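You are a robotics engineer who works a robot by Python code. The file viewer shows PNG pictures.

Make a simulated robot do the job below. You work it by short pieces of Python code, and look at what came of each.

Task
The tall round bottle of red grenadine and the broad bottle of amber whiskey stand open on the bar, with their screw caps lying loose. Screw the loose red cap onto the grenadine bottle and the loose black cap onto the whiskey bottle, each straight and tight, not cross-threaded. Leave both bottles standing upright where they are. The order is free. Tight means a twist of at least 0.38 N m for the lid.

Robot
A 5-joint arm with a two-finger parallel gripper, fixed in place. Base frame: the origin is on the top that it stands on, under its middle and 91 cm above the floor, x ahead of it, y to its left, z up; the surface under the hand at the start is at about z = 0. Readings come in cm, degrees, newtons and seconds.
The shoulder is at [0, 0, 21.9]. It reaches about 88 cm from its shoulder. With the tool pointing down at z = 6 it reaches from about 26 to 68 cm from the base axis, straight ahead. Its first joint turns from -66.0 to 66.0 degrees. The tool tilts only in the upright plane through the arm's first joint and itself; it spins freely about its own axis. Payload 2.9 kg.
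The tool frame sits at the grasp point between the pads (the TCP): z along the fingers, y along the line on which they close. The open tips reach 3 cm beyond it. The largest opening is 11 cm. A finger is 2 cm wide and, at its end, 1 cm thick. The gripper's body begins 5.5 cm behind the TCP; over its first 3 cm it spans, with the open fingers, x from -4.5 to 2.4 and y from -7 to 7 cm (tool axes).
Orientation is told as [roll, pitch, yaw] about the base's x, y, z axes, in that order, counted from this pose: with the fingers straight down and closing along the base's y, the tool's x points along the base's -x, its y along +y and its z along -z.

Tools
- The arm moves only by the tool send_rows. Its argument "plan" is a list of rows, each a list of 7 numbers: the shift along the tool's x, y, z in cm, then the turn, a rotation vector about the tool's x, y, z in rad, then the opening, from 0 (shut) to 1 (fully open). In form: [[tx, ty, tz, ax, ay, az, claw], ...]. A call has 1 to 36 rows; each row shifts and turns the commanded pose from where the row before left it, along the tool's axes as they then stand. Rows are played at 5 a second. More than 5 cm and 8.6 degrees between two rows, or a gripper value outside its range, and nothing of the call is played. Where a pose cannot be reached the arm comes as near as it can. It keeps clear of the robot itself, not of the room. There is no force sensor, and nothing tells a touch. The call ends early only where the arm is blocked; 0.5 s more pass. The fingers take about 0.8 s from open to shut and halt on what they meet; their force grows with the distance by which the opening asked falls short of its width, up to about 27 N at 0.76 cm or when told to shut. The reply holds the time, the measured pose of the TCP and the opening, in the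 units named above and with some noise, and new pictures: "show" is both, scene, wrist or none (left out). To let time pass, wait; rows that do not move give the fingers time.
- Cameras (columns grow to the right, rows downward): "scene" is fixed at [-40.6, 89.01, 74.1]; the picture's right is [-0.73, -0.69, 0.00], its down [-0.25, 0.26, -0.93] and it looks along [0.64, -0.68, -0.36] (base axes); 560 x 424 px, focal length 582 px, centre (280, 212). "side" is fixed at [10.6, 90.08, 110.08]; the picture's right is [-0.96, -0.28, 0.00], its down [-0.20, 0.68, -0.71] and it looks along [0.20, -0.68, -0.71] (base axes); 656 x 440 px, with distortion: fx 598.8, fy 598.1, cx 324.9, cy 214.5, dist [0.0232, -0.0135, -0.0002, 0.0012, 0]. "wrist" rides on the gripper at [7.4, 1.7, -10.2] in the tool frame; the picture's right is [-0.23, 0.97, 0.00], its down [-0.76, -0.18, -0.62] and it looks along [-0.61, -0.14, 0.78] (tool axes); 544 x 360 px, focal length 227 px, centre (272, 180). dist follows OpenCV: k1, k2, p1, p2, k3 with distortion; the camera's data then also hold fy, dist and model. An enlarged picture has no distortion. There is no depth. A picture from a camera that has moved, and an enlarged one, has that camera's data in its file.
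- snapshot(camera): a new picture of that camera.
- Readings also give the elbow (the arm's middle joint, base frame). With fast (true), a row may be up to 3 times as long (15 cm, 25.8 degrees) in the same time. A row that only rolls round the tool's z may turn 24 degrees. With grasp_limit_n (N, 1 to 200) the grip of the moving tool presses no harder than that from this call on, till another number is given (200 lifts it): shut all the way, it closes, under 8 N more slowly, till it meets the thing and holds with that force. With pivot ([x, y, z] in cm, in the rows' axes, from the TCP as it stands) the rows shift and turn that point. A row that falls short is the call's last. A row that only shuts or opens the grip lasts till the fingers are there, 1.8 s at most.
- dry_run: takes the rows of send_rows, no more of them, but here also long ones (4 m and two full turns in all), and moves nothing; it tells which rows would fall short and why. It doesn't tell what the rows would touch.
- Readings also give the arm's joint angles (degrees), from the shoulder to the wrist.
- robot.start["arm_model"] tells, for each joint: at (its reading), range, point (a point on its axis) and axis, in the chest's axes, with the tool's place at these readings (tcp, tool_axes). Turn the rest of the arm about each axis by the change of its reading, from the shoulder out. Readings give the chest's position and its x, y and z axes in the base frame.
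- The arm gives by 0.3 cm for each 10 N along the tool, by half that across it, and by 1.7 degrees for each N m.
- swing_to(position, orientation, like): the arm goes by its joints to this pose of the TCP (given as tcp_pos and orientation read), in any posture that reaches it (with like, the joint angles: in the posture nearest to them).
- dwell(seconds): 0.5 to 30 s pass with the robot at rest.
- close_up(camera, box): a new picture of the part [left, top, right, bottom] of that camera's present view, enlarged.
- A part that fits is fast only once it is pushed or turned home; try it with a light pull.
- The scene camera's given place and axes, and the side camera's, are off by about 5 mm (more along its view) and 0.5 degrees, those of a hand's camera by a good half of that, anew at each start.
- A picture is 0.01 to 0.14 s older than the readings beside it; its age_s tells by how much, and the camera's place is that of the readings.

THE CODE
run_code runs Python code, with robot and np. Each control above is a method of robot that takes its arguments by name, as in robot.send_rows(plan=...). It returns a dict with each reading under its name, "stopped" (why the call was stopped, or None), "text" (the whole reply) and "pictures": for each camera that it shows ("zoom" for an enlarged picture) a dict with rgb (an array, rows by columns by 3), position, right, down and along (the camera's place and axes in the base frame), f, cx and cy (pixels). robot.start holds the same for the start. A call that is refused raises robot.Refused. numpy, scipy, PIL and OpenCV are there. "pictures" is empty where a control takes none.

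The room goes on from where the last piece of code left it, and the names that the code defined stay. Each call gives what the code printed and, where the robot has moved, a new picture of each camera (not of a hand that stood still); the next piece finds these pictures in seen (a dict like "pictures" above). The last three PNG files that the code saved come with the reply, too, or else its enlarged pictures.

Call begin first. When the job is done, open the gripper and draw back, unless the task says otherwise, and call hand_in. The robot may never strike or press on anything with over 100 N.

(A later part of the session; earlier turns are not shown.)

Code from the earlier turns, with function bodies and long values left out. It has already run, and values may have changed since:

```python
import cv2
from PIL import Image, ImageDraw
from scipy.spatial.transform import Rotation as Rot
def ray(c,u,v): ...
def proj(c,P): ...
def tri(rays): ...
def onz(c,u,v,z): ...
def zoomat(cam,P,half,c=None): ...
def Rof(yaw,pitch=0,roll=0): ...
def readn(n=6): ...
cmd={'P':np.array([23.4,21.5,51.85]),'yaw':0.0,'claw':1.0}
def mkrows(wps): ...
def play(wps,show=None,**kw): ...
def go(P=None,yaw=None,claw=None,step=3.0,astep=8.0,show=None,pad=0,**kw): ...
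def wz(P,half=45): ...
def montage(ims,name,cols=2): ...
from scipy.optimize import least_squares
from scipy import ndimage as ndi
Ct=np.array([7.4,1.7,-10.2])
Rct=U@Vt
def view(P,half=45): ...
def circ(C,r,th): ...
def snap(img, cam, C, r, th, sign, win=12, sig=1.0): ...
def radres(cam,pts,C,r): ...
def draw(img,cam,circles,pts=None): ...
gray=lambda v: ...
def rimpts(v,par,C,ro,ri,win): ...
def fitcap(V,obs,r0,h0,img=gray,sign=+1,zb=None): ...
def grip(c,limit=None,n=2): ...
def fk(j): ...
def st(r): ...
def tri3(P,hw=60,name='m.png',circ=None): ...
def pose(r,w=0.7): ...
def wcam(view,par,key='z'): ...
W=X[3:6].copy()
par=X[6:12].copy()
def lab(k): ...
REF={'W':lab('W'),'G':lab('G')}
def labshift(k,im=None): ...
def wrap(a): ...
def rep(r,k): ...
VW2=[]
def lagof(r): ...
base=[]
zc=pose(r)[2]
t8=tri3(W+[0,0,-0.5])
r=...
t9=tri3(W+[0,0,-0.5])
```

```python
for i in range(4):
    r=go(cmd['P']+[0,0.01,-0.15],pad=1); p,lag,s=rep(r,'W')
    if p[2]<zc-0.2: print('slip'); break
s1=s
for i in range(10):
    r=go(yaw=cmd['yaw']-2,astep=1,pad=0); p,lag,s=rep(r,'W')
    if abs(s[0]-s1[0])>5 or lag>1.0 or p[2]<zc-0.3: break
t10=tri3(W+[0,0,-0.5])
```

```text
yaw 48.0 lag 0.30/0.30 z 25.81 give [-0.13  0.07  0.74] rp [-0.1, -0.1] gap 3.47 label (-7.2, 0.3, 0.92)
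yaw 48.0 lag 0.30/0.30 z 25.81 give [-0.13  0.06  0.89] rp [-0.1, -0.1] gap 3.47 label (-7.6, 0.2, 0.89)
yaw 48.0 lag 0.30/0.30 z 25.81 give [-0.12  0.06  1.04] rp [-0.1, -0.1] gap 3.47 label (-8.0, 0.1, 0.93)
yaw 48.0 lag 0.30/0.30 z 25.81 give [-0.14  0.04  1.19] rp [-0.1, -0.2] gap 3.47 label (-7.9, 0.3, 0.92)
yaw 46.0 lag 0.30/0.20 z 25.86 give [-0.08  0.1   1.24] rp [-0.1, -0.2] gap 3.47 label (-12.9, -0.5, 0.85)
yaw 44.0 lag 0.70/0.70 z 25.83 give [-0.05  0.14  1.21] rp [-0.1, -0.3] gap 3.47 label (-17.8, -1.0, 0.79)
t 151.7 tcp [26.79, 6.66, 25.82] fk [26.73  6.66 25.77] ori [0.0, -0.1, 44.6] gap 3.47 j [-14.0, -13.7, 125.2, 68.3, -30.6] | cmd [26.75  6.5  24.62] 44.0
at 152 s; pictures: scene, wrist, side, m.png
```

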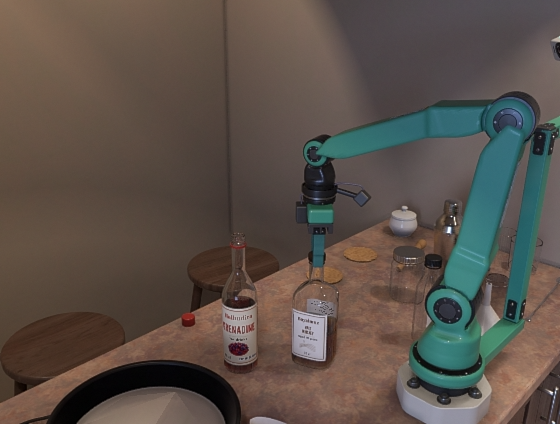

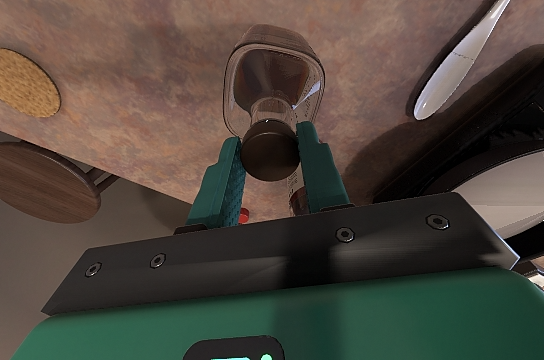

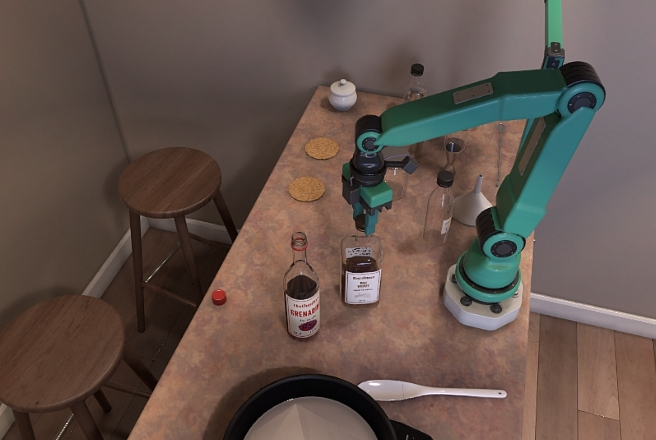

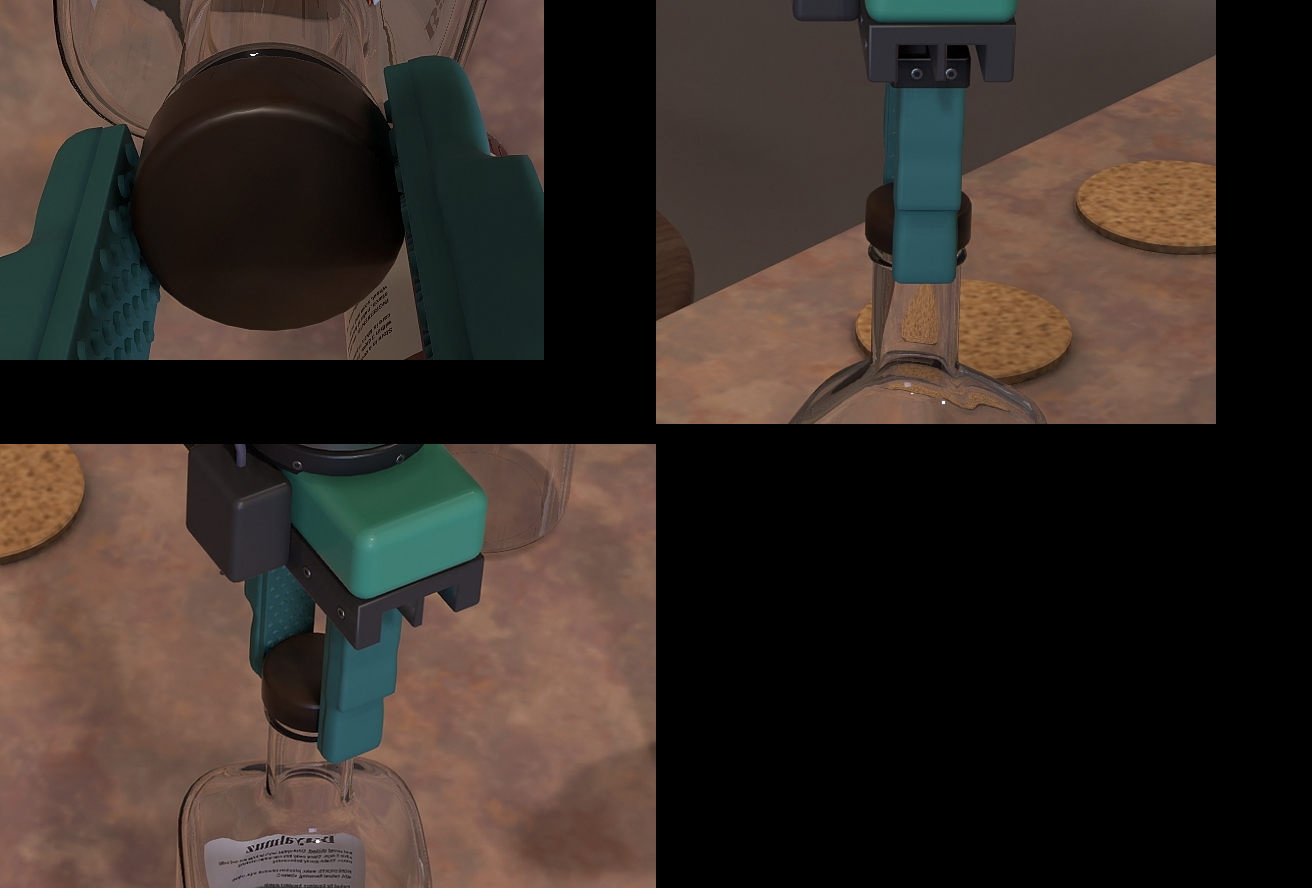

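```python
import time
def snapall(r=None):
    r=r or robot.dwell(seconds=0.5)
    w=robot.snapshot(camera='wrist')['pictures']['wrist']
    return dict(z=w,full=w,r={k:x for k,x in r.items() if k!='pictures'},cmdP=cmd['P'].copy(),yaw=cmd['yaw'])
t0=time.time()
A1=snapall(); st(A1['r']); print(labshift('W'))
r=go(cmd['P']+[0,0,1.2],step=0.3,pad=1); rep(r,'W'); A2=snapall(); st(A2['r'])
r=grip(0.5,n=3); rep(r,'W'); A3=snapall(); st(A3['r'])
print(time.time()-t0)
montage([a['z']['rgb'] for a in (A1,A2,A3)]+[lab('W')],'m.png')
```

```text
t 152.2 tcp [26.79, 6.66, 25.82] fk [26.73  6.61 25.81] ori [-0.1, -0.3, 44.4] gap 3.47 j [-13.9, -13.8, 125.2, 68.3, -30.5] | cmd [26.75  6.5  24.62] 44.0
(-18.3, -1.6, 0.77)
yaw 44.0 lag 0.10/0.00 z 25.82 give [-0.04  0.16 -0.  ] rp [-0.2, -0.2] gap 3.47 label (-19.3, -1.3, 0.75)
t 153.7 tcp [26.75, 6.68, 25.82] fk [26.71  6.66 25.82] ori [-0.1, -0.1, 43.9] gap 3.47 j [-14.0, -13.7, 125.1, 68.5, -29.9] | cmd [26.75  6.5  25.82] 44.0
yaw 44.0 lag -0.10/-0.10 z 25.71 give [-0.1   0.03 -0.11] rp [-0.1, -0.1] gap 5.43 label (-19.7, -1.2, 0.75)
t 155.4 tcp [26.65, 6.49, 25.74] fk [26.65  6.54 25.7 ] ori [-0.1, -0.1, 43.9] gap 5.43 j [-13.8, -13.8, 125.4, 68.3, -30.1] | cmd [26.75  6.5  25.82] 44.0
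7.858892440795898
at 155 s; pictures: scene, wrist, side, m.png
```

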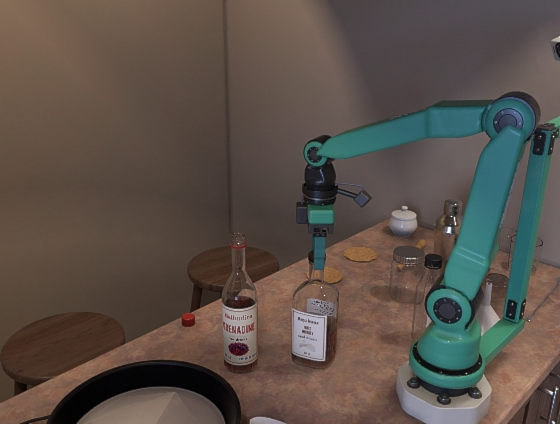

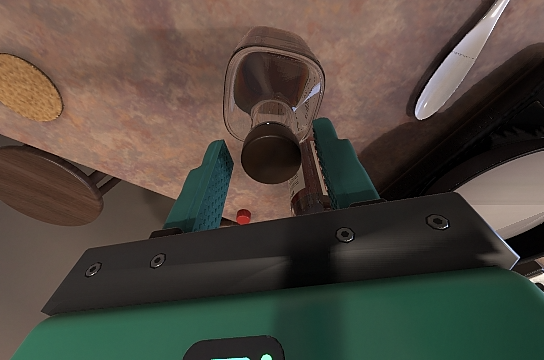

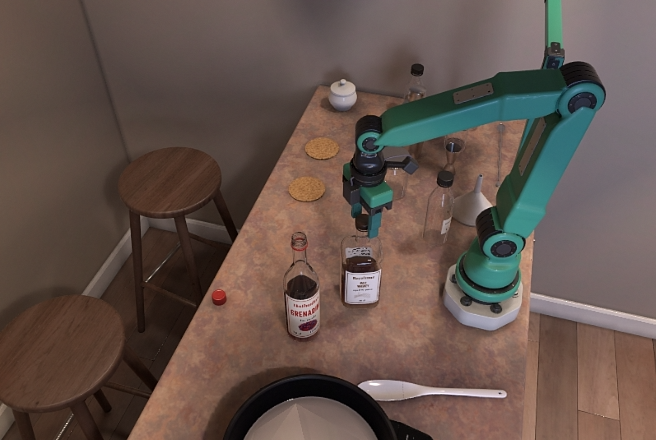

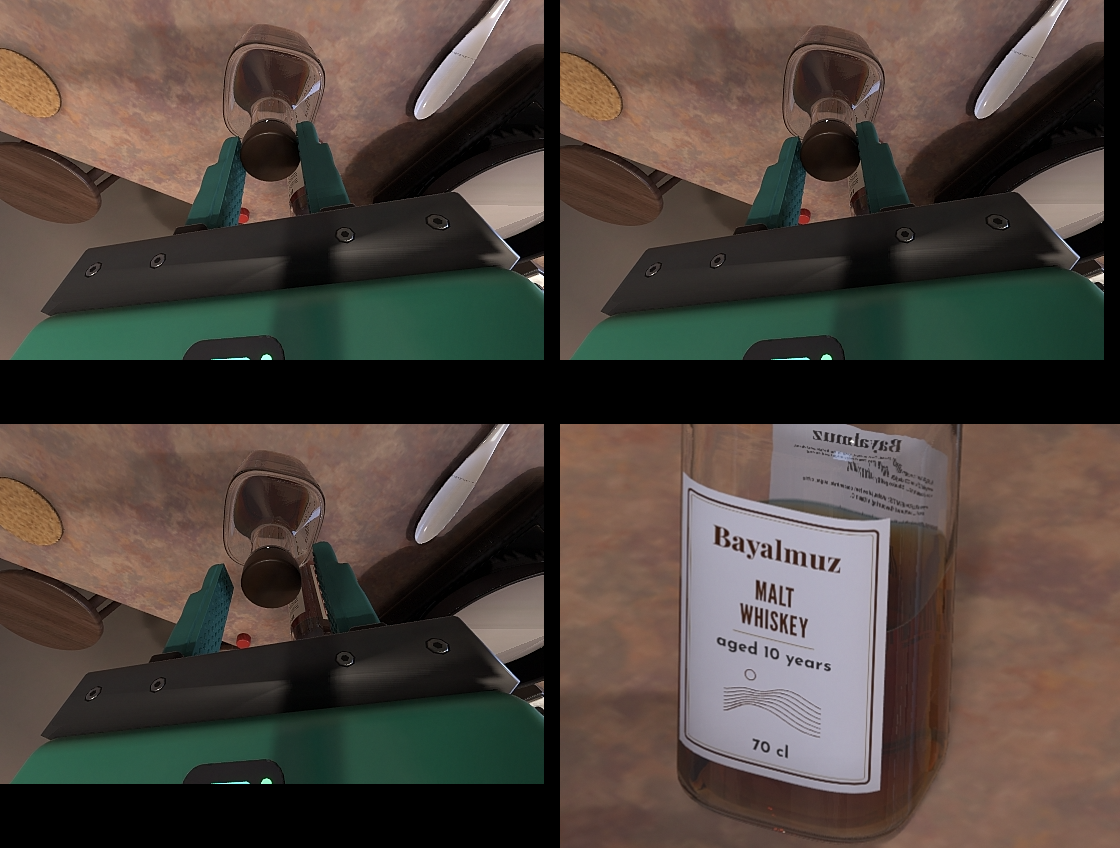

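```python
ZT=0.3
def camof(P,R):
    Rc=R@Rct@Rot.from_rotvec(par[3:6]).as_matrix()
    return dict(position=P+R@(Ct+par[:3]),right=Rc[:,0],down=Rc[:,1],along=Rc[:,2],f=226.9,cx=272.,cy=180.)
def Hof(c):
    K=np.array([[c['f'],0,c['cx']-.5],[0,c['f'],c['cy']-.5],[0,0,1]]); Rw=np.array([c['right'],c['down'],c['along']])
    return K@np.c_[Rw[:,0],Rw[:,1],Rw@(np.array([0,0,ZT])-c['position'])]
gm=np.ones((360,544),np.uint8)
cv2.fillPoly(gm,[np.array([(0,360),(0,300),(70,240),(150,225),(200,130),(330,108),(375,150),(395,190),(470,180),(544,250),(544,360)])],0)
cv2.fillPoly(gm,[np.array([(212,5),(340,5),(340,160),(212,160)])],0)
def prep(im):
    g=np.log(im.astype(np.float32).mean(2)+8); h=ndi.gaussian_filter(g,0.8)-ndi.gaussian_filter(g,6)
    return np.clip(128+h*500,0,255).astype(np.uint8)
def track(ref,new,dbg=False):
    P0=pose(ref['r']); Ra=Rof(ref['yaw']); P1=pose(new['r']); Rb=Rof(new['yaw'])
    c0=camof(P0,Ra); c1=camof(P1,Rb); H0=Hof(c0); H1=Hof(c1)
    I0=prep(ref['full']['rgb']); I1=prep(new['full']['rgb'])
    H=H1@np.linalg.inv(H0)
    I1w=cv2.warpPerspective(I1,H,(544,360),flags=cv2.INTER_CUBIC|cv2.WARP_INVERSE_MAP)
    m=gm&cv2.warpPerspective(gm,H,(544,360),flags=cv2.INTER_NEAREST|cv2.WARP_INVERSE_MAP)
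    m=cv2.erode(m,np.ones((21,21),np.uint8),borderValue=0,borderType=cv2.BORDER_CONSTANT)
    uv=np.array([(u,v) for v in range(10,350,7) for u in range(10,540,7) if m[v,u]],np.float32)
    Xh=np.c_[uv,np.ones(len(uv))]@np.linalg.inv(H0).T; Xw=np.c_[Xh[:,:2]/Xh[:,2:],np.full(len(uv),ZT)]
    ok=((Xw-c0['position'])@c0['along']>0)&(Xw[:,0]<57)&(Xw[:,0]>5)&(Xw[:,1]<40)&(Xw[:,1]>-35)
    uv=uv[ok];Xw=Xw[ok]
    q,stt,err=cv2.calcOpticalFlowPyrLK(I0,I1w,uv.reshape(-1,1,2),None,winSize=(21,21),maxLevel=1,criteria=(3,50,0.001))
    q=q.reshape(-1,2); ok=(stt.ravel()>0)&(np.linalg.norm(q-uv,axis=1)<7); q=q[ok];Xw=Xw[ok];uv=uv[ok]
    qh=np.c_[q,np.ones(len(q))]@H.T; q1=qh[:,:2]/qh[:,2:]+.5
    def res(x): return (proj(camof(P1+x[:3],Rot.from_rotvec(np.radians(x[3:])).as_matrix()@Rb),Xw)-q1).ravel()
    f=least_squares(res,np.zeros(6),loss='soft_l1',f_scale=0.2); f=least_squares(res,f.x,loss='cauchy',f_scale=0.12)
    e=np.linalg.norm(f.fun.reshape(-1,2),axis=1)
    if dbg:
        im=ref['full']['rgb'].copy()
        for p,ee in zip(uv,e): cv2.circle(im,(int(p[0]),int(p[1])),1,(0,255,0) if ee<0.25 else (255,0,0),-1)
        Image.fromarray(im).save('dbg.png')
    return dict(dP=P1+f.x[:3]-P0,tilt=f.x[3:5],lag=f.x[5],n=int((e<0.25).sum()),N=len(e))
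for nm,v in [('A1',A1),('A2',A2),('t10',t10),('t9',t9),('t8',t8)]: print(nm,track(A3,v,nm=='t9'))
```

```text
A1 {'dP': array([0.112, 0.095, 0.089]), 'tilt': array([ 0.027, -0.182]), 'lag': np.float64(0.581546340852988), 'n': 830, 'N': 966}
A2 {'dP': array([0.057, 0.098, 0.096]), 'tilt': array([ 0.006, -0.008]), 'lag': np.float64(0.011366504160347901), 'n': 846, 'N': 955}
t10 {'dP': array([0.111, 0.101, 0.086]), 'tilt': array([ 0.02 , -0.155]), 'lag': np.float64(0.6629533271750577), 'n': 805, 'N': 945}
t9 {'dP': array([-0.036,  0.024,  0.09 ]), 'tilt': array([ 0.009, -0.055]), 'lag': np.float64(0.39418163809111595), 'n': 663, 'N': 881}
t8 {'dP': array([ 0.009, -0.05 ,  0.09 ]), 'tilt': array([-0.034,  0.073]), 'lag': np.float64(-0.11589602660133198), 'n': 359, 'N': 599}
at 155 s; pictures: dbg.png
```

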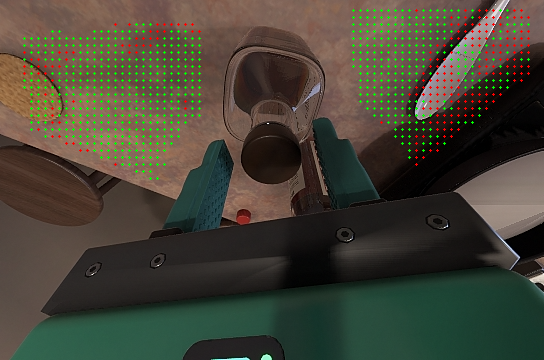

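```python
r=go([26.86,6.66,26.0],yaw=-59,astep=12,pad=2); st(r)
Fa=snapall()
r=grip(0.36); r=grip(0.0,8); r=grip(0.0,200); Fb=snapall(); st(Fb['r']); print('grip moved',track(Fa,Fb),labshift('W'))
for i in range(3):
    r=go(cmd['P']+[0,0,0.15],pad=1); Fc=snapall(r); st(r); print('lift',track(Fa,Fc),labshift('W'))
montage([Fa['z']['rgb'],Fc['z']['rgb'],lab('W')],'m.png')
```

```text
t 157.8 tcp [26.67, 6.77, 25.82] fk [26.62  6.69 25.87] ori [0.0, 0.0, -59.1] gap 5.43 j [-14.1, -13.8, 125.1, 68.7, 73.2] | cmd [26.86  6.66 26.  ] -59.0
t 161.4 tcp [26.74, 6.65, 25.93] fk [26.66  6.7  25.87] ori [0.1, 0.0, -59.1] gap 3.46 j [-14.1, -13.8, 125.1, 68.6, 73.2] | cmd [26.86  6.66 26.  ] -59.0
grip moved {'dP': array([0.079, 0.028, 0.009]), 'tilt': array([ 0.084, -0.122]), 'lag': np.float64(-0.029017599822577664), 'n': 554, 'N': 663} (-19.0, -1.3, 0.76)
t 161.9 tcp [26.72, 6.64, 25.93] fk [26.66  6.7  25.87] ori [0.1, 0.0, -59.1] gap 3.46 j [-14.1, -13.8, 125.1, 68.6, 73.2] | cmd [26.86  6.66 26.15] -59.0
lift {'dP': array([0.058, 0.018, 0.012]), 'tilt': array([ 0.088, -0.088]), 'lag': np.float64(-0.007080673963606215), 'n': 583, 'N': 663} (-18.7, -1.2, 0.75)
t 162.8 tcp [26.73, 6.55, 26.03] fk [26.65  6.65 25.93] ori [0.1, 0.0, -59.1] gap 3.46 j [-14.0, -13.8, 125.0, 68.8, 73.0] | cmd [26.86  6.66 26.3 ] -59.0
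lift {'dP': array([ 0.076, -0.031,  0.072]), 'tilt': array([ 0.006, -0.053]), 'lag': np.float64(-0.006517557443270565), 'n': 547, 'N': 623} (-19.3, -4.4, 0.73)
t 163.5 tcp [26.7, 6.71, 26.03] fk [26.72  6.71 26.1 ] ori [0.1, 0.0, -59.0] gap 3.46 j [-14.1, -13.8, 124.7, 69.0, 73.1] | cmd [26.86  6.66 26.45] -59.0
lift {'dP': array([0.102, 0.033, 0.205]), 'tilt': array([ 0.025, -0.131]), 'lag': np.float64(0.013586905143402763), 'n': 519, 'N': 663} (-22.6, -7.3, 0.71)
at 164 s; pictures: scene, wrist, side, m.png
```

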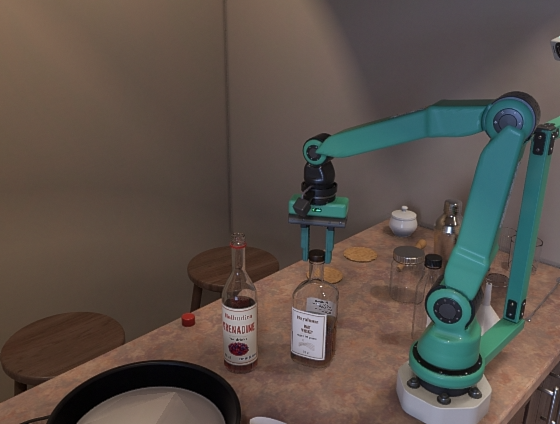

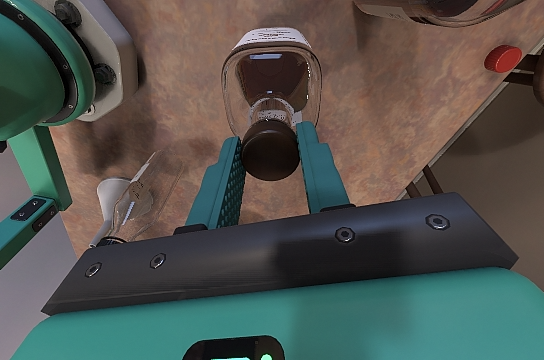

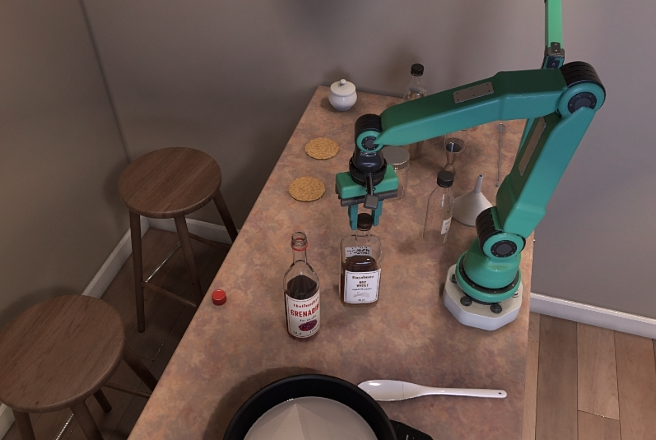

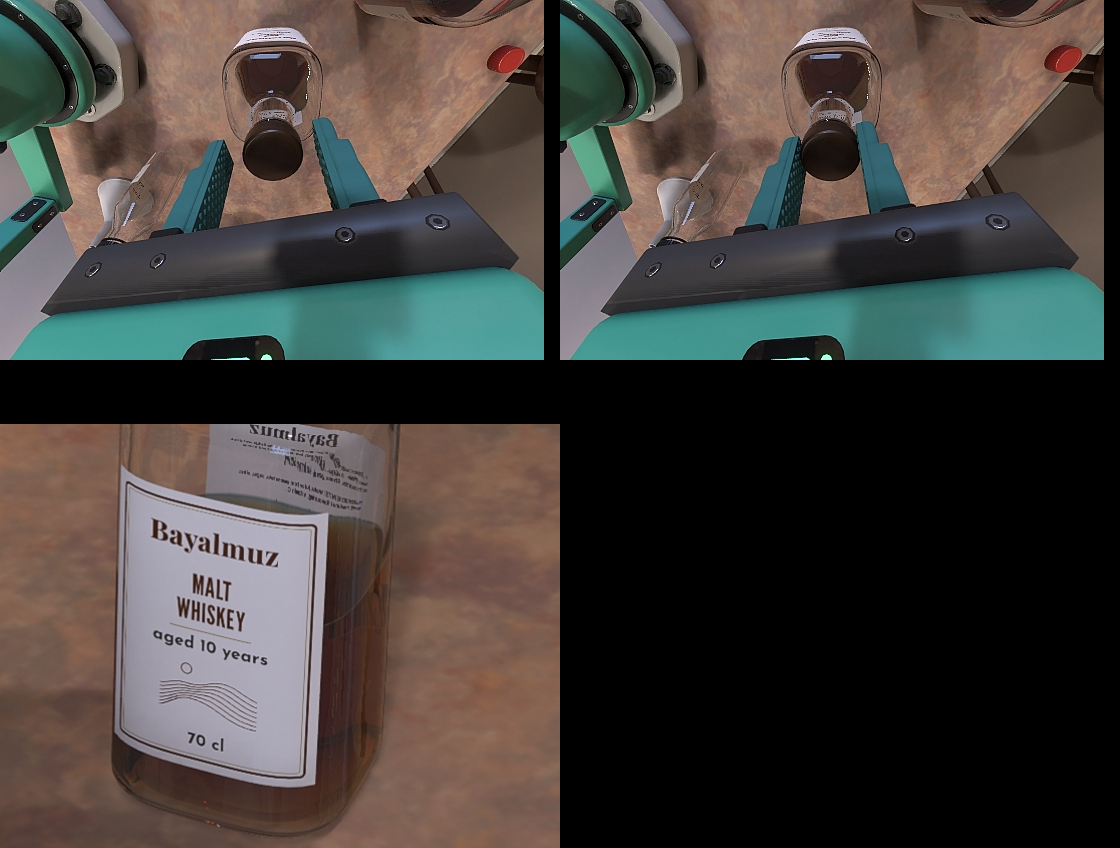

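```python
r=go(yaw=-36,astep=3,pad=1); r=go(yaw=-39,astep=1,pad=2); Fr=snapall(); st(Fr['r'])
REF['W1']=REF['W']; REF['W']=REF['W0']; print('vs start',labshift('W'))
def rep2(r,k,ref):
    v=snapall(r); t=track(ref,v); s=labshift(k); j=r['joint angles']
    print(f"yaw {cmd['yaw']:.1f} cz {cmd['P'][2]:.2f} LAG {t['lag']:.2f} (read {lagof(r)[0]:.1f}) dP {np.round(t['dP'],2)} tilt {np.round(t['tilt'],2)} n {t['n']}/{t['N']} gap {r['finger_gap']} label {s}")
    v['t']=t; v['s']=s
    return v
r=go([cmd['P'][0],cmd['P'][1],26.0],step=0.15,pad=1); v=rep2(r,'W',Fr)
REF['W']=lab('W')
for i in range(5):
    r=go(cmd['P']+[0,0,-0.29],step=0.15,pad=1); v=rep2(r,'W',Fr)
    if v['t']['dP'][2]<-0.4: break
Fp=v
```

```text
t 167.1 tcp [26.63, 6.76, 26.17] fk [26.71  6.76 26.06] ori [-0.2, 0.0, -38.8] gap 3.46 j [-14.2, -13.6, 124.6, 69.2, 53.0] | cmd [26.86  6.66 26.45] -39.0
vs start (6.3, -2.5, 0.64)
yaw -39.0 cz 26.00 LAG 0.00 (read 0.2) dP [ 0.01  0.04 -0.2 ] tilt [-0.07  0.03] n 644/871 gap 3.46 label (6.2, 1.8, 0.66)
yaw -39.0 cz 25.71 LAG 0.01 (read 0.2) dP [ 0.06  0.03 -0.23] tilt [-0.01 -0.09] n 567/871 gap 3.46 label (-0.1, -0.1, 0.99)
yaw -39.0 cz 25.42 LAG 0.03 (read 0.2) dP [ 0.03  0.08 -0.23] tilt [-0.05 -0.37] n 603/829 gap 3.46 label (-0.8, -0.1, 0.97)
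yaw -39.0 cz 25.13 LAG 0.08 (read 0.2) dP [ 0.03  0.15 -0.25] tilt [-0.01 -0.37] n 528/869 gap 3.46 label (-1.1, 0.7, 0.95)
yaw -39.0 cz 24.84 LAG 0.06 (read 0.2) dP [ 0.06  0.07 -0.26] tilt [-0.05 -0.25] n 530/871 gap 3.46 label (-0.8, -0.1, 0.97)
yaw -39.0 cz 24.55 LAG 0.03 (read 0.2) dP [ 0.12  0.05 -0.26] tilt [-0.02 -0.26] n 597/829 gap 3.46 label (-1.1, -0.6, 0.94)
at 172 s; pictures: scene, wrist, side, 382_zoom.png, 385_zoom.png, 388_zoom.png
```

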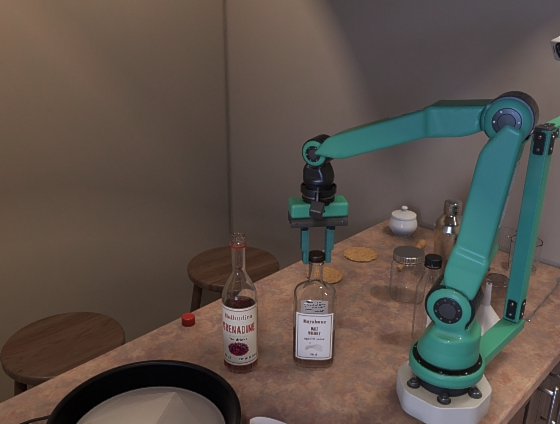

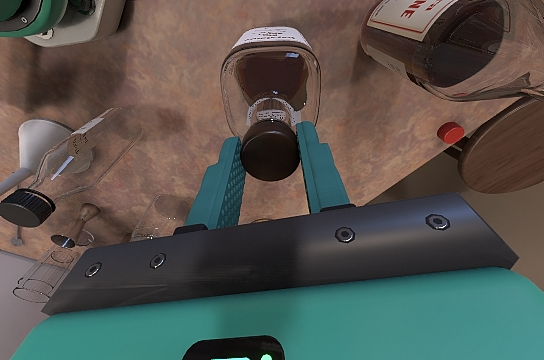

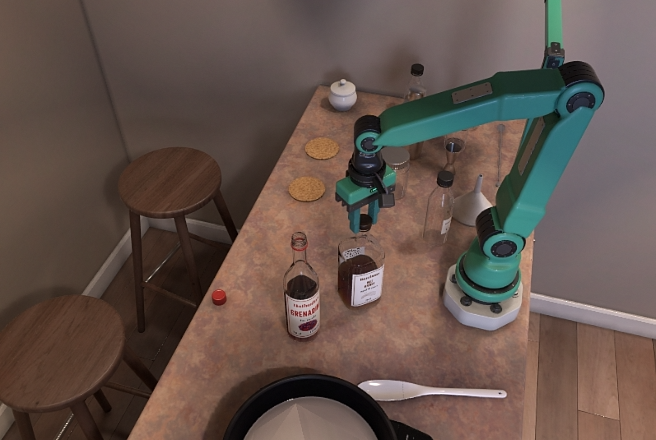

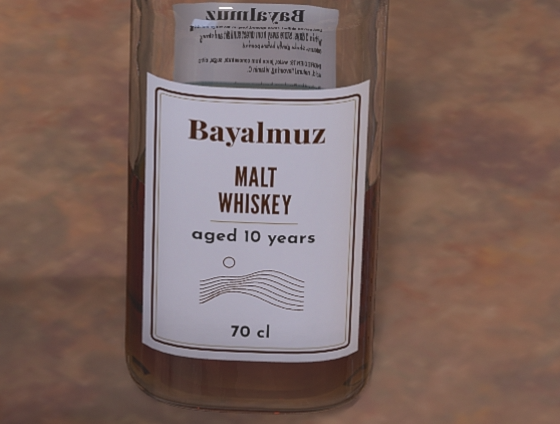

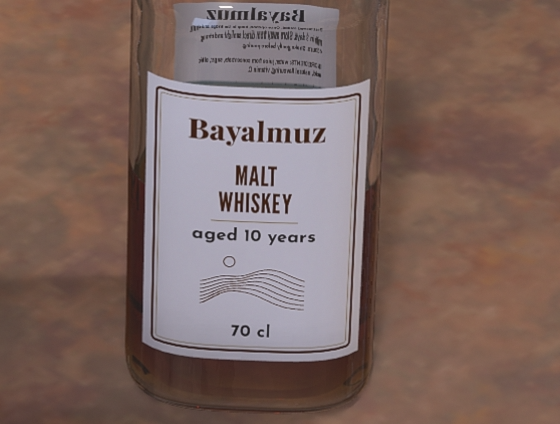

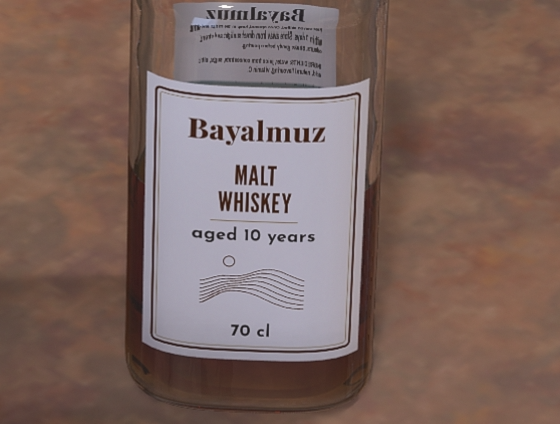

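```python
s1=Fp['s']; SEQ=[Fp]
for i in range(10):
    r=go(yaw=cmd['yaw']-1,astep=1,pad=0); v=rep2(r,'W',Fr); SEQ.append(v)
    if abs(v['s'][0]-s1[0])>8 or v['t']['lag']>1.0 or v['t']['dP'][2]<-0.6: break
montage([SEQ[0]['z']['rgb'],v['z']['rgb']],'m.png')
```

```text
yaw -40.0 cz 24.55 LAG 0.39 (read 0.4) dP [ 0.12  0.09 -0.25] tilt [ 0.1  -0.59] n 564/840 gap 3.46 label (-3.7, -0.4, 0.92)
yaw -41.0 cz 24.55 LAG 0.26 (read 0.4) dP [ 0.09  0.12 -0.22] tilt [ 0.16 -0.81] n 392/811 gap 3.46 label (-7.9, -1.0, 0.96)
yaw -42.0 cz 24.55 LAG 0.22 (read 0.4) dP [ 0.08  0.11 -0.19] tilt [ 0.24 -0.96] n 328/779 gap 3.46 label (-10.0, -1.4, 0.91)
at 174 s; pictures: scene, wrist, side, m.png
```

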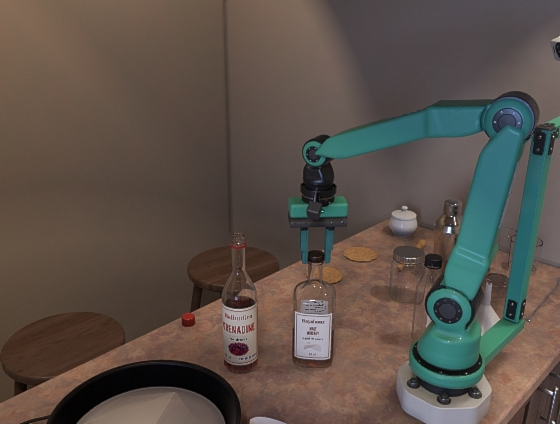

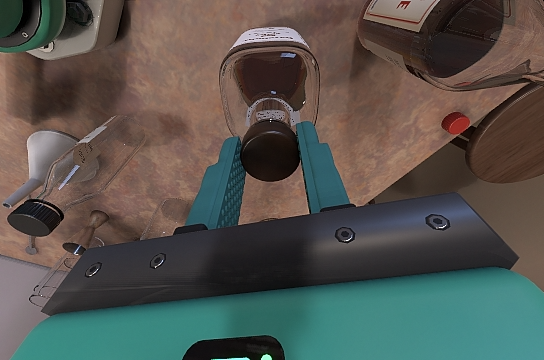

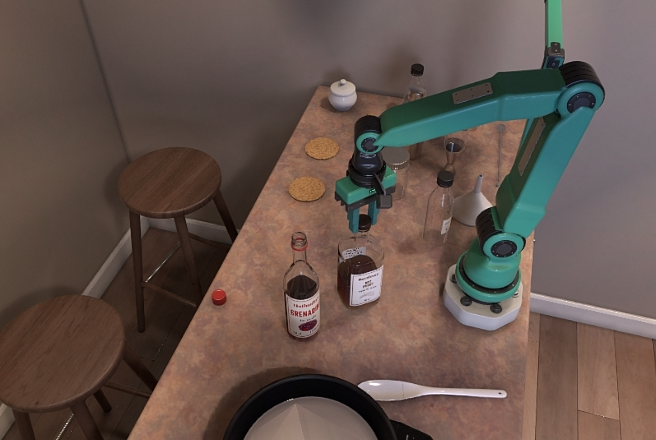

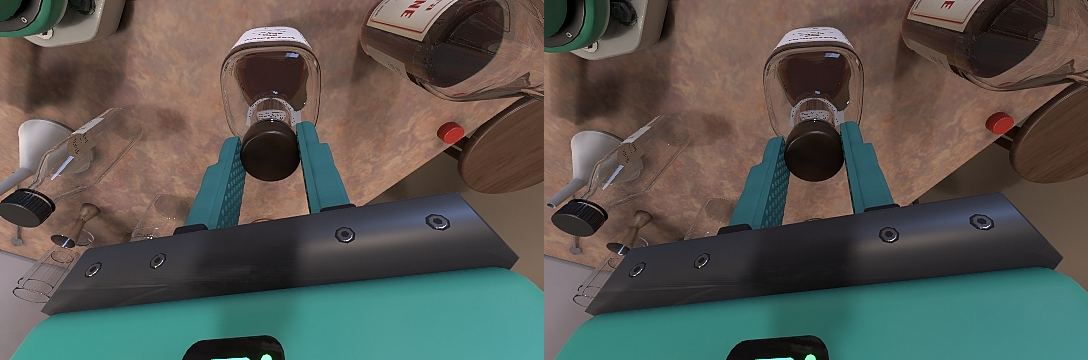

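```python
r=go(cmd['P']+[0,0,1.0],step=0.3,pad=1); v=rep2(r,'W',Fr)
r=go(cmd['P']+[0.4,0.25,0.0],step=0.15,pad=1); v=rep2(r,'W',Fr)
r=go(cmd['P']+[0,0,0.4],step=0.2,pad=1); v=rep2(r,'W',Fr)
r=grip(0.5,n=4); v=rep2(r,'W',Fr)
r=go(cmd['P']+[0,0,3.5],step=1.5)
Wc=np.array([27.1,6.9,24.9])
VW3=[]
for y in [-90,0,90]:
    go(yaw=y,astep=22,pad=1); VW3.append(view(Wc+[0,0,-0.5],50))
def fitcap2(V,C,r0,h0,**k): return fitcap(V,[proj(wcam(v,par),np.array(C)+[0,0,0])[0] for v in V],r0,h0,**k)
xw=fitcap2(VW3,Wc,1.76,1.35)
```

```text
yaw -42.0 cz 25.55 LAG -0.28 (read -0.1) dP [ 0.  -0.  -0.2] tilt [ 0.24 -0.99] n 404/783 gap 3.46 label (-8.8, -2.1, 0.87)
yaw -42.0 cz 25.55 LAG -0.38 (read -0.3) dP [ 0.16  0.08 -0.1 ] tilt [ 0.16 -0.24] n 294/783 gap 3.46 label (-11.2, -2.0, 0.89)
yaw -42.0 cz 25.95 LAG -0.32 (read -0.2) dP [ 0.21  0.13 -0.06] tilt [ 0.22 -0.23] n 251/780 gap 3.46 label (-12.4, -2.1, 0.85)
yaw -42.0 cz 25.95 LAG -0.34 (read -0.2) dP [0.21 0.2  0.1 ] tilt [ 0.23 -0.4 ] n 242/777 gap 5.47 label (-11.1, -1.8, 0.9)
t 181.5 tcp [27.12, 7.01, 29.42] fk [27.08  7.   29.42] ori [-0.3, -0.1, -89.9] gap 5.47 j [-14.5, -14.3, 119.4, 75.0, 104.4] | cmd [27.26  6.91 29.45] -90.0
t 183.6 tcp [27.08, 6.98, 29.38] fk [27.03  6.94 29.35] ori [0.0, -0.1, 0.0] gap 5.47 j [-14.4, -14.4, 119.6, 74.9, 14.5] | cmd [27.26  6.91 29.45] 0.0
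t 185.7 tcp [27.21, 6.88, 29.35] fk [27.08  6.9  29.35] ori [0.1, 0.0, 89.8] gap 5.47 j [-14.3, -14.4, 119.6, 74.8, -75.6] | cmd [27.26  6.91 29.45] 90.0
tri [27.1  6.9 24.9] [0.0, 0.0, 0.0]
[27.021  6.815 24.933  1.752 23.537] 0.016312339696786693
[27.022  6.816 24.931  1.753 23.532] 0.017650176638189352
[27.022  6.816 24.935  1.751 23.507] 0.0162180925447013
at 186 s; pictures: scene, wrist, side, m.png
```

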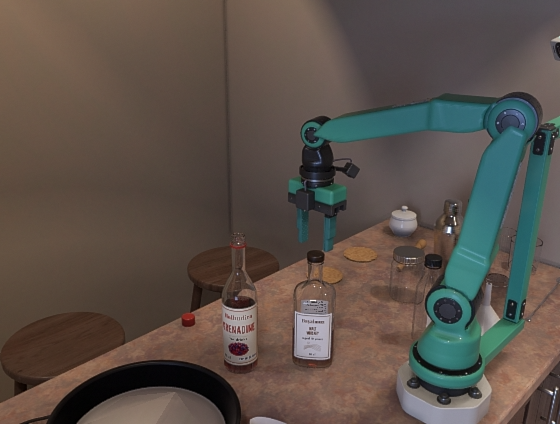

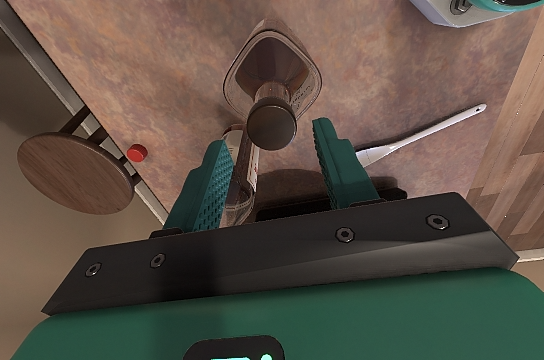

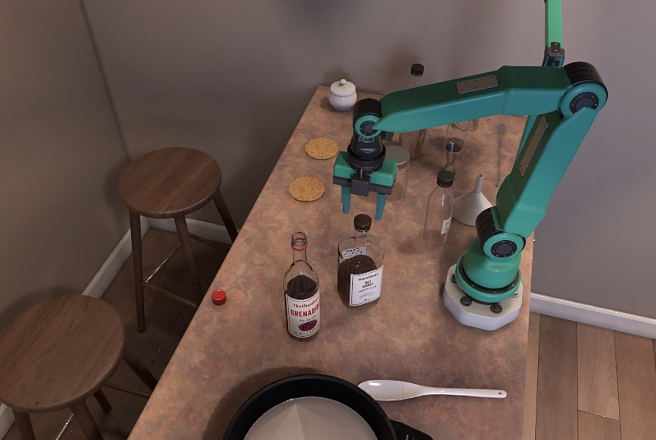

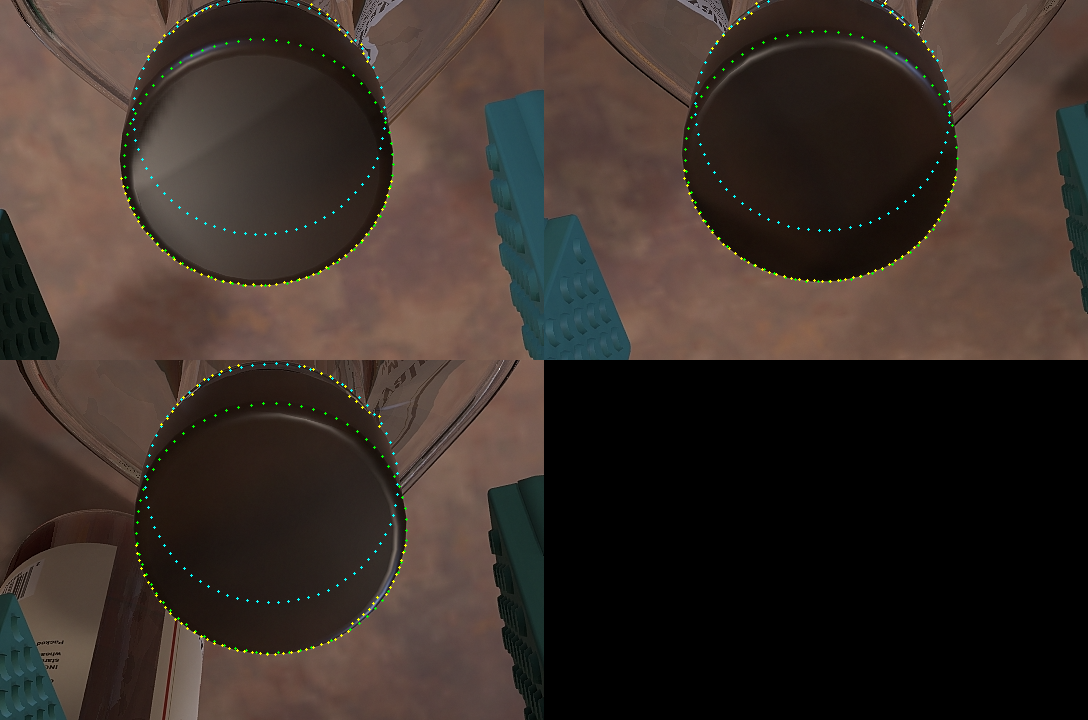

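```python
r=go([27.2,6.8,29.45],yaw=62,astep=15); r=go([27.2,6.8,26.0],step=1.5,pad=1); st(r)
for ps in range(2):
    go(yaw=64,astep=8,pad=1); r=go(yaw=60,astep=2,pad=1)
    v0=snapall(r)
    if ps==0: Fz=v0
    out=[]
    for i in range(12):
        r=go(yaw=cmd['yaw']-1,astep=1); v=snapall(r); t=track(Fz,v)
        out.append((cmd['yaw'],t['lag'],*lagof(r),*t['dP'],*t['tilt'],t['n']))
    print(np.round(np.array(out),2))
```

```text
t 187.8 tcp [27.03, 6.77, 26.08] fk [27.    6.83 25.99] ori [0.0, 0.0, 62.0] gap 5.47 j [-14.2, -13.1, 124.3, 68.9, -47.8] | cmd [27.2  6.8 26. ] 62.0
[[ 59.     0.07   0.2    0.1    0.01   0.     0.     0.01  -0.   758.  ]
 [ 58.     0.1    0.1    0.1    0.     0.     0.     0.01  -0.02 740.  ]
 [ 57.     0.06   0.1    0.1    0.     0.     0.     0.    -0.01 728.  ]
 [ 56.     0.11   0.1    0.1   -0.    -0.    -0.     0.01  -0.03 700.  ]
 [ 55.     0.07   0.     0.1    0.    -0.    -0.     0.    -0.02 660.  ]
 [ 54.    -0.03   0.     0.1   -0.14  -0.02   0.01   0.04  -0.05 653.  ]
 [ 53.    -0.06   0.     0.    -0.02   0.    -0.     0.01  -0.02 623.  ]
 [ 52.    -0.     0.2    0.1   -0.06   0.02   0.     0.03  -0.05 618.  ]
 [ 51.     0.05   0.1    0.1   -0.08   0.02   0.     0.03  -0.06 574.  ]
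 [ 50.     0.     0.1    0.1   -0.07   0.03   0.     0.02  -0.06 562.  ]
 [ 49.     0.05   0.2    0.1   -0.07   0.03   0.     0.    -0.05 542.  ]
 [ 48.     0.01   0.1    0.1   -0.07   0.04   0.    -0.01  -0.04 519.  ]]
[[ 59.     0.02   0.1    0.1   -0.05   0.04  -0.01   0.01  -0.01 764.  ]
 [ 58.     0.06   0.1    0.1   -0.05   0.03  -0.01   0.02  -0.02 741.  ]
 [ 57.     0.02   0.1    0.1   -0.05   0.03  -0.     0.01  -0.02 721.  ]
 [ 56.     0.07   0.1    0.1   -0.06   0.02  -0.     0.01  -0.04 693.  ]
 [ 55.     0.04   0.1    0.1   -0.05   0.02  -0.     0.02  -0.04 667.  ]
 [ 54.     0.07   0.1    0.1   -0.05   0.02  -0.     0.01  -0.03 636.  ]
 [ 53.     0.05   0.1    0.1   -0.06   0.02  -0.01   0.01  -0.05 634.  ]
 [ 52.     0.06   0.     0.1   -0.06   0.01  -0.     0.02  -0.05 597.  ]
 [ 51.     0.07   0.     0.1   -0.06   0.01  -0.     0.01  -0.04 568.  ]
 [ 50.     0.04   0.2    0.1   -0.06   0.01  -0.01   0.    -0.05 550.  ]
 [ 49.     0.08   0.1    0.1   -0.05   0.01   0.     0.    -0.04 549.  ]
 [ 48.     0.04   0.2    0.    -0.06  -0.    -0.     0.02  -0.05 519.  ]]
at 203 s; pictures: scene, wrist, side
```

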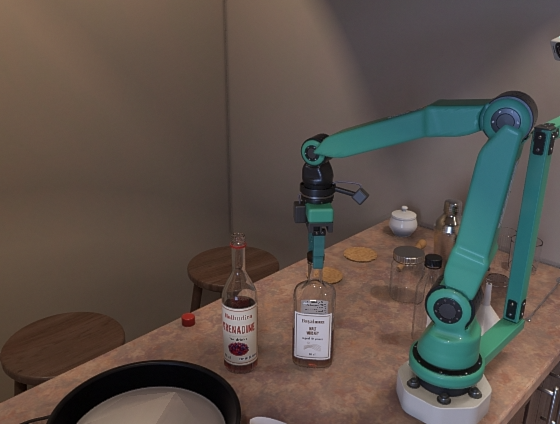

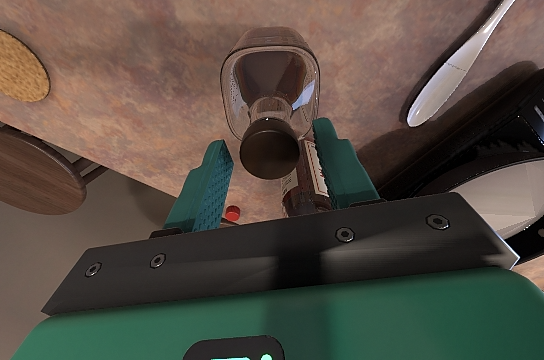

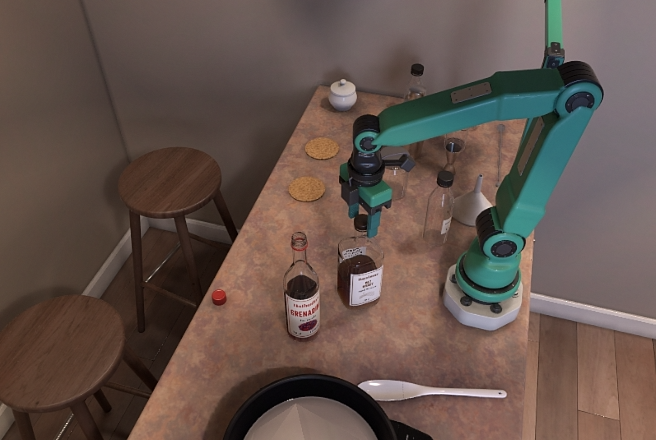

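```python
go(cmd['P']+[0.04,0,0],yaw=66,astep=8,pad=1); go(yaw=64,astep=1); r=go(yaw=63,astep=1,pad=1)
F0=snapall(r); print('F0 vs Fz',track(Fz,F0)); REF['W']=lab('W')
r=grip(0.36); r=grip(0.0,8); r=grip(0.0,200); v=rep2(r,'W',F0)
def follow(v,ref,gain=0.7,db=0.03):
    e=v['t']['dP'][:2]-(cmd['P'][:2]-ref['cmdP'][:2])
    n=np.linalg.norm(e)
    return np.r_[e*gain,0] if n>db else np.zeros(3)
for P_ in [0,10,20]:
    z=F0['cmdP'][2]-P_*0.03
    if P_>0: r=go([cmd['P'][0],cmd['P'][1],z],step=0.15,pad=1); v=rep2(r,'W',F0)
    print('--- press',P_)
    for i in range(3):
        r=go(cmd['P']+follow(v,F0),yaw=cmd['yaw']-0.8,astep=1); v=rep2(r,'W',F0); print('      cmd',np.round(cmd['P']-F0['cmdP'],2))
```

```text
F0 vs Fz {'dP': array([ 0.05 ,  0.082, -0.022]), 'tilt': array([0.003, 0.017]), 'lag': np.float64(-0.09722932120844786), 'n': 680, 'N': 759}
yaw 63.0 cz 26.00 LAG -0.07 (read -0.2) dP [-0.01 -0.01 -0.  ] tilt [-0.02  0.09] n 819/839 gap 3.44 label (0.0, -0.1, 0.99)
--- press 0
yaw 62.2 cz 26.00 LAG 0.50 (read 0.5) dP [ 0.01 -0.03  0.  ] tilt [-0.02  0.11] n 768/822 gap 3.44 label (-0.8, -0.8, 0.97)
      cmd [0. 0. 0.]
yaw 61.4 cz 26.00 LAG 0.19 (read 0.1) dP [ 0.01 -0.08  0.01] tilt [-0.04  0.19] n 733/816 gap 3.44 label (-3.1, -1.7, 0.95)
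      cmd [ 0.01 -0.02  0.  ]
yaw 60.6 cz 26.00 LAG -0.14 (read -0.2) dP [ 0.01 -0.1   0.01] tilt [-0.09  0.29] n 702/795 gap 3.44 label (-4.4, -2.3, 0.87)
      cmd [ 0.01 -0.06  0.  ]
yaw 60.6 cz 25.70 LAG -0.24 (read -0.3) dP [ 0.04 -0.12 -0.  ] tilt [-0.11  0.34] n 713/794 gap 3.44 label (-4.8, -2.7, 0.89)
--- press 10
yaw 59.8 cz 25.70 LAG 0.41 (read 0.4) dP [ 0.04 -0.13 -0.  ] tilt [-0.1   0.31] n 681/788 gap 3.44 label (-4.8, -2.7, 0.9)
      cmd [ 0.03 -0.1  -0.3 ]
yaw 59.0 cz 25.70 LAG 0.65 (read 0.7) dP [ 0.02 -0.14 -0.  ] tilt [-0.1   0.31] n 677/779 gap 3.44 label (-5.5, -2.6, 0.83)
      cmd [ 0.03 -0.1  -0.3 ]
yaw 58.2 cz 25.70 LAG 0.71 (read 0.6) dP [-0.   -0.15 -0.  ] tilt [-0.09  0.3 ] n 670/770 gap 3.44 label (-6.6, -2.4, 0.81)
      cmd [ 0.03 -0.13 -0.3 ]
yaw 58.2 cz 25.40 LAG 0.45 (read 0.3) dP [ 0.   -0.15 -0.  ] tilt [-0.08  0.25] n 671/771 gap 3.44 label (-7.2, -2.6, 0.82)
--- press 20
yaw 57.4 cz 25.40 LAG 0.80 (read 0.7) dP [ 0.01 -0.15 -0.  ] tilt [-0.07  0.25] n 642/760 gap 3.44 label (-7.3, -2.5, 0.82)
      cmd [ 0.01 -0.14 -0.6 ]
yaw 56.6 cz 25.40 LAG 0.55 (read 0.5) dP [ 0.04 -0.17 -0.  ] tilt [-0.05  0.19] n 656/755 gap 3.44 label (-9.9, -3.2, 0.82)
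      cmd [ 0.01 -0.14 -0.6 ]
yaw 55.8 cz 25.40 LAG 0.82 (read 0.8) dP [ 0.05 -0.16 -0.  ] tilt [-0.09  0.32] n 618/743 gap 3.44 label (-10.2, -3.2, 0.81)
      cmd [ 0.03 -0.16 -0.6 ]
at 215 s; pictures: scene, wrist, side, 519_zoom.png, 522_zoom.png, 525_zoom.png
```

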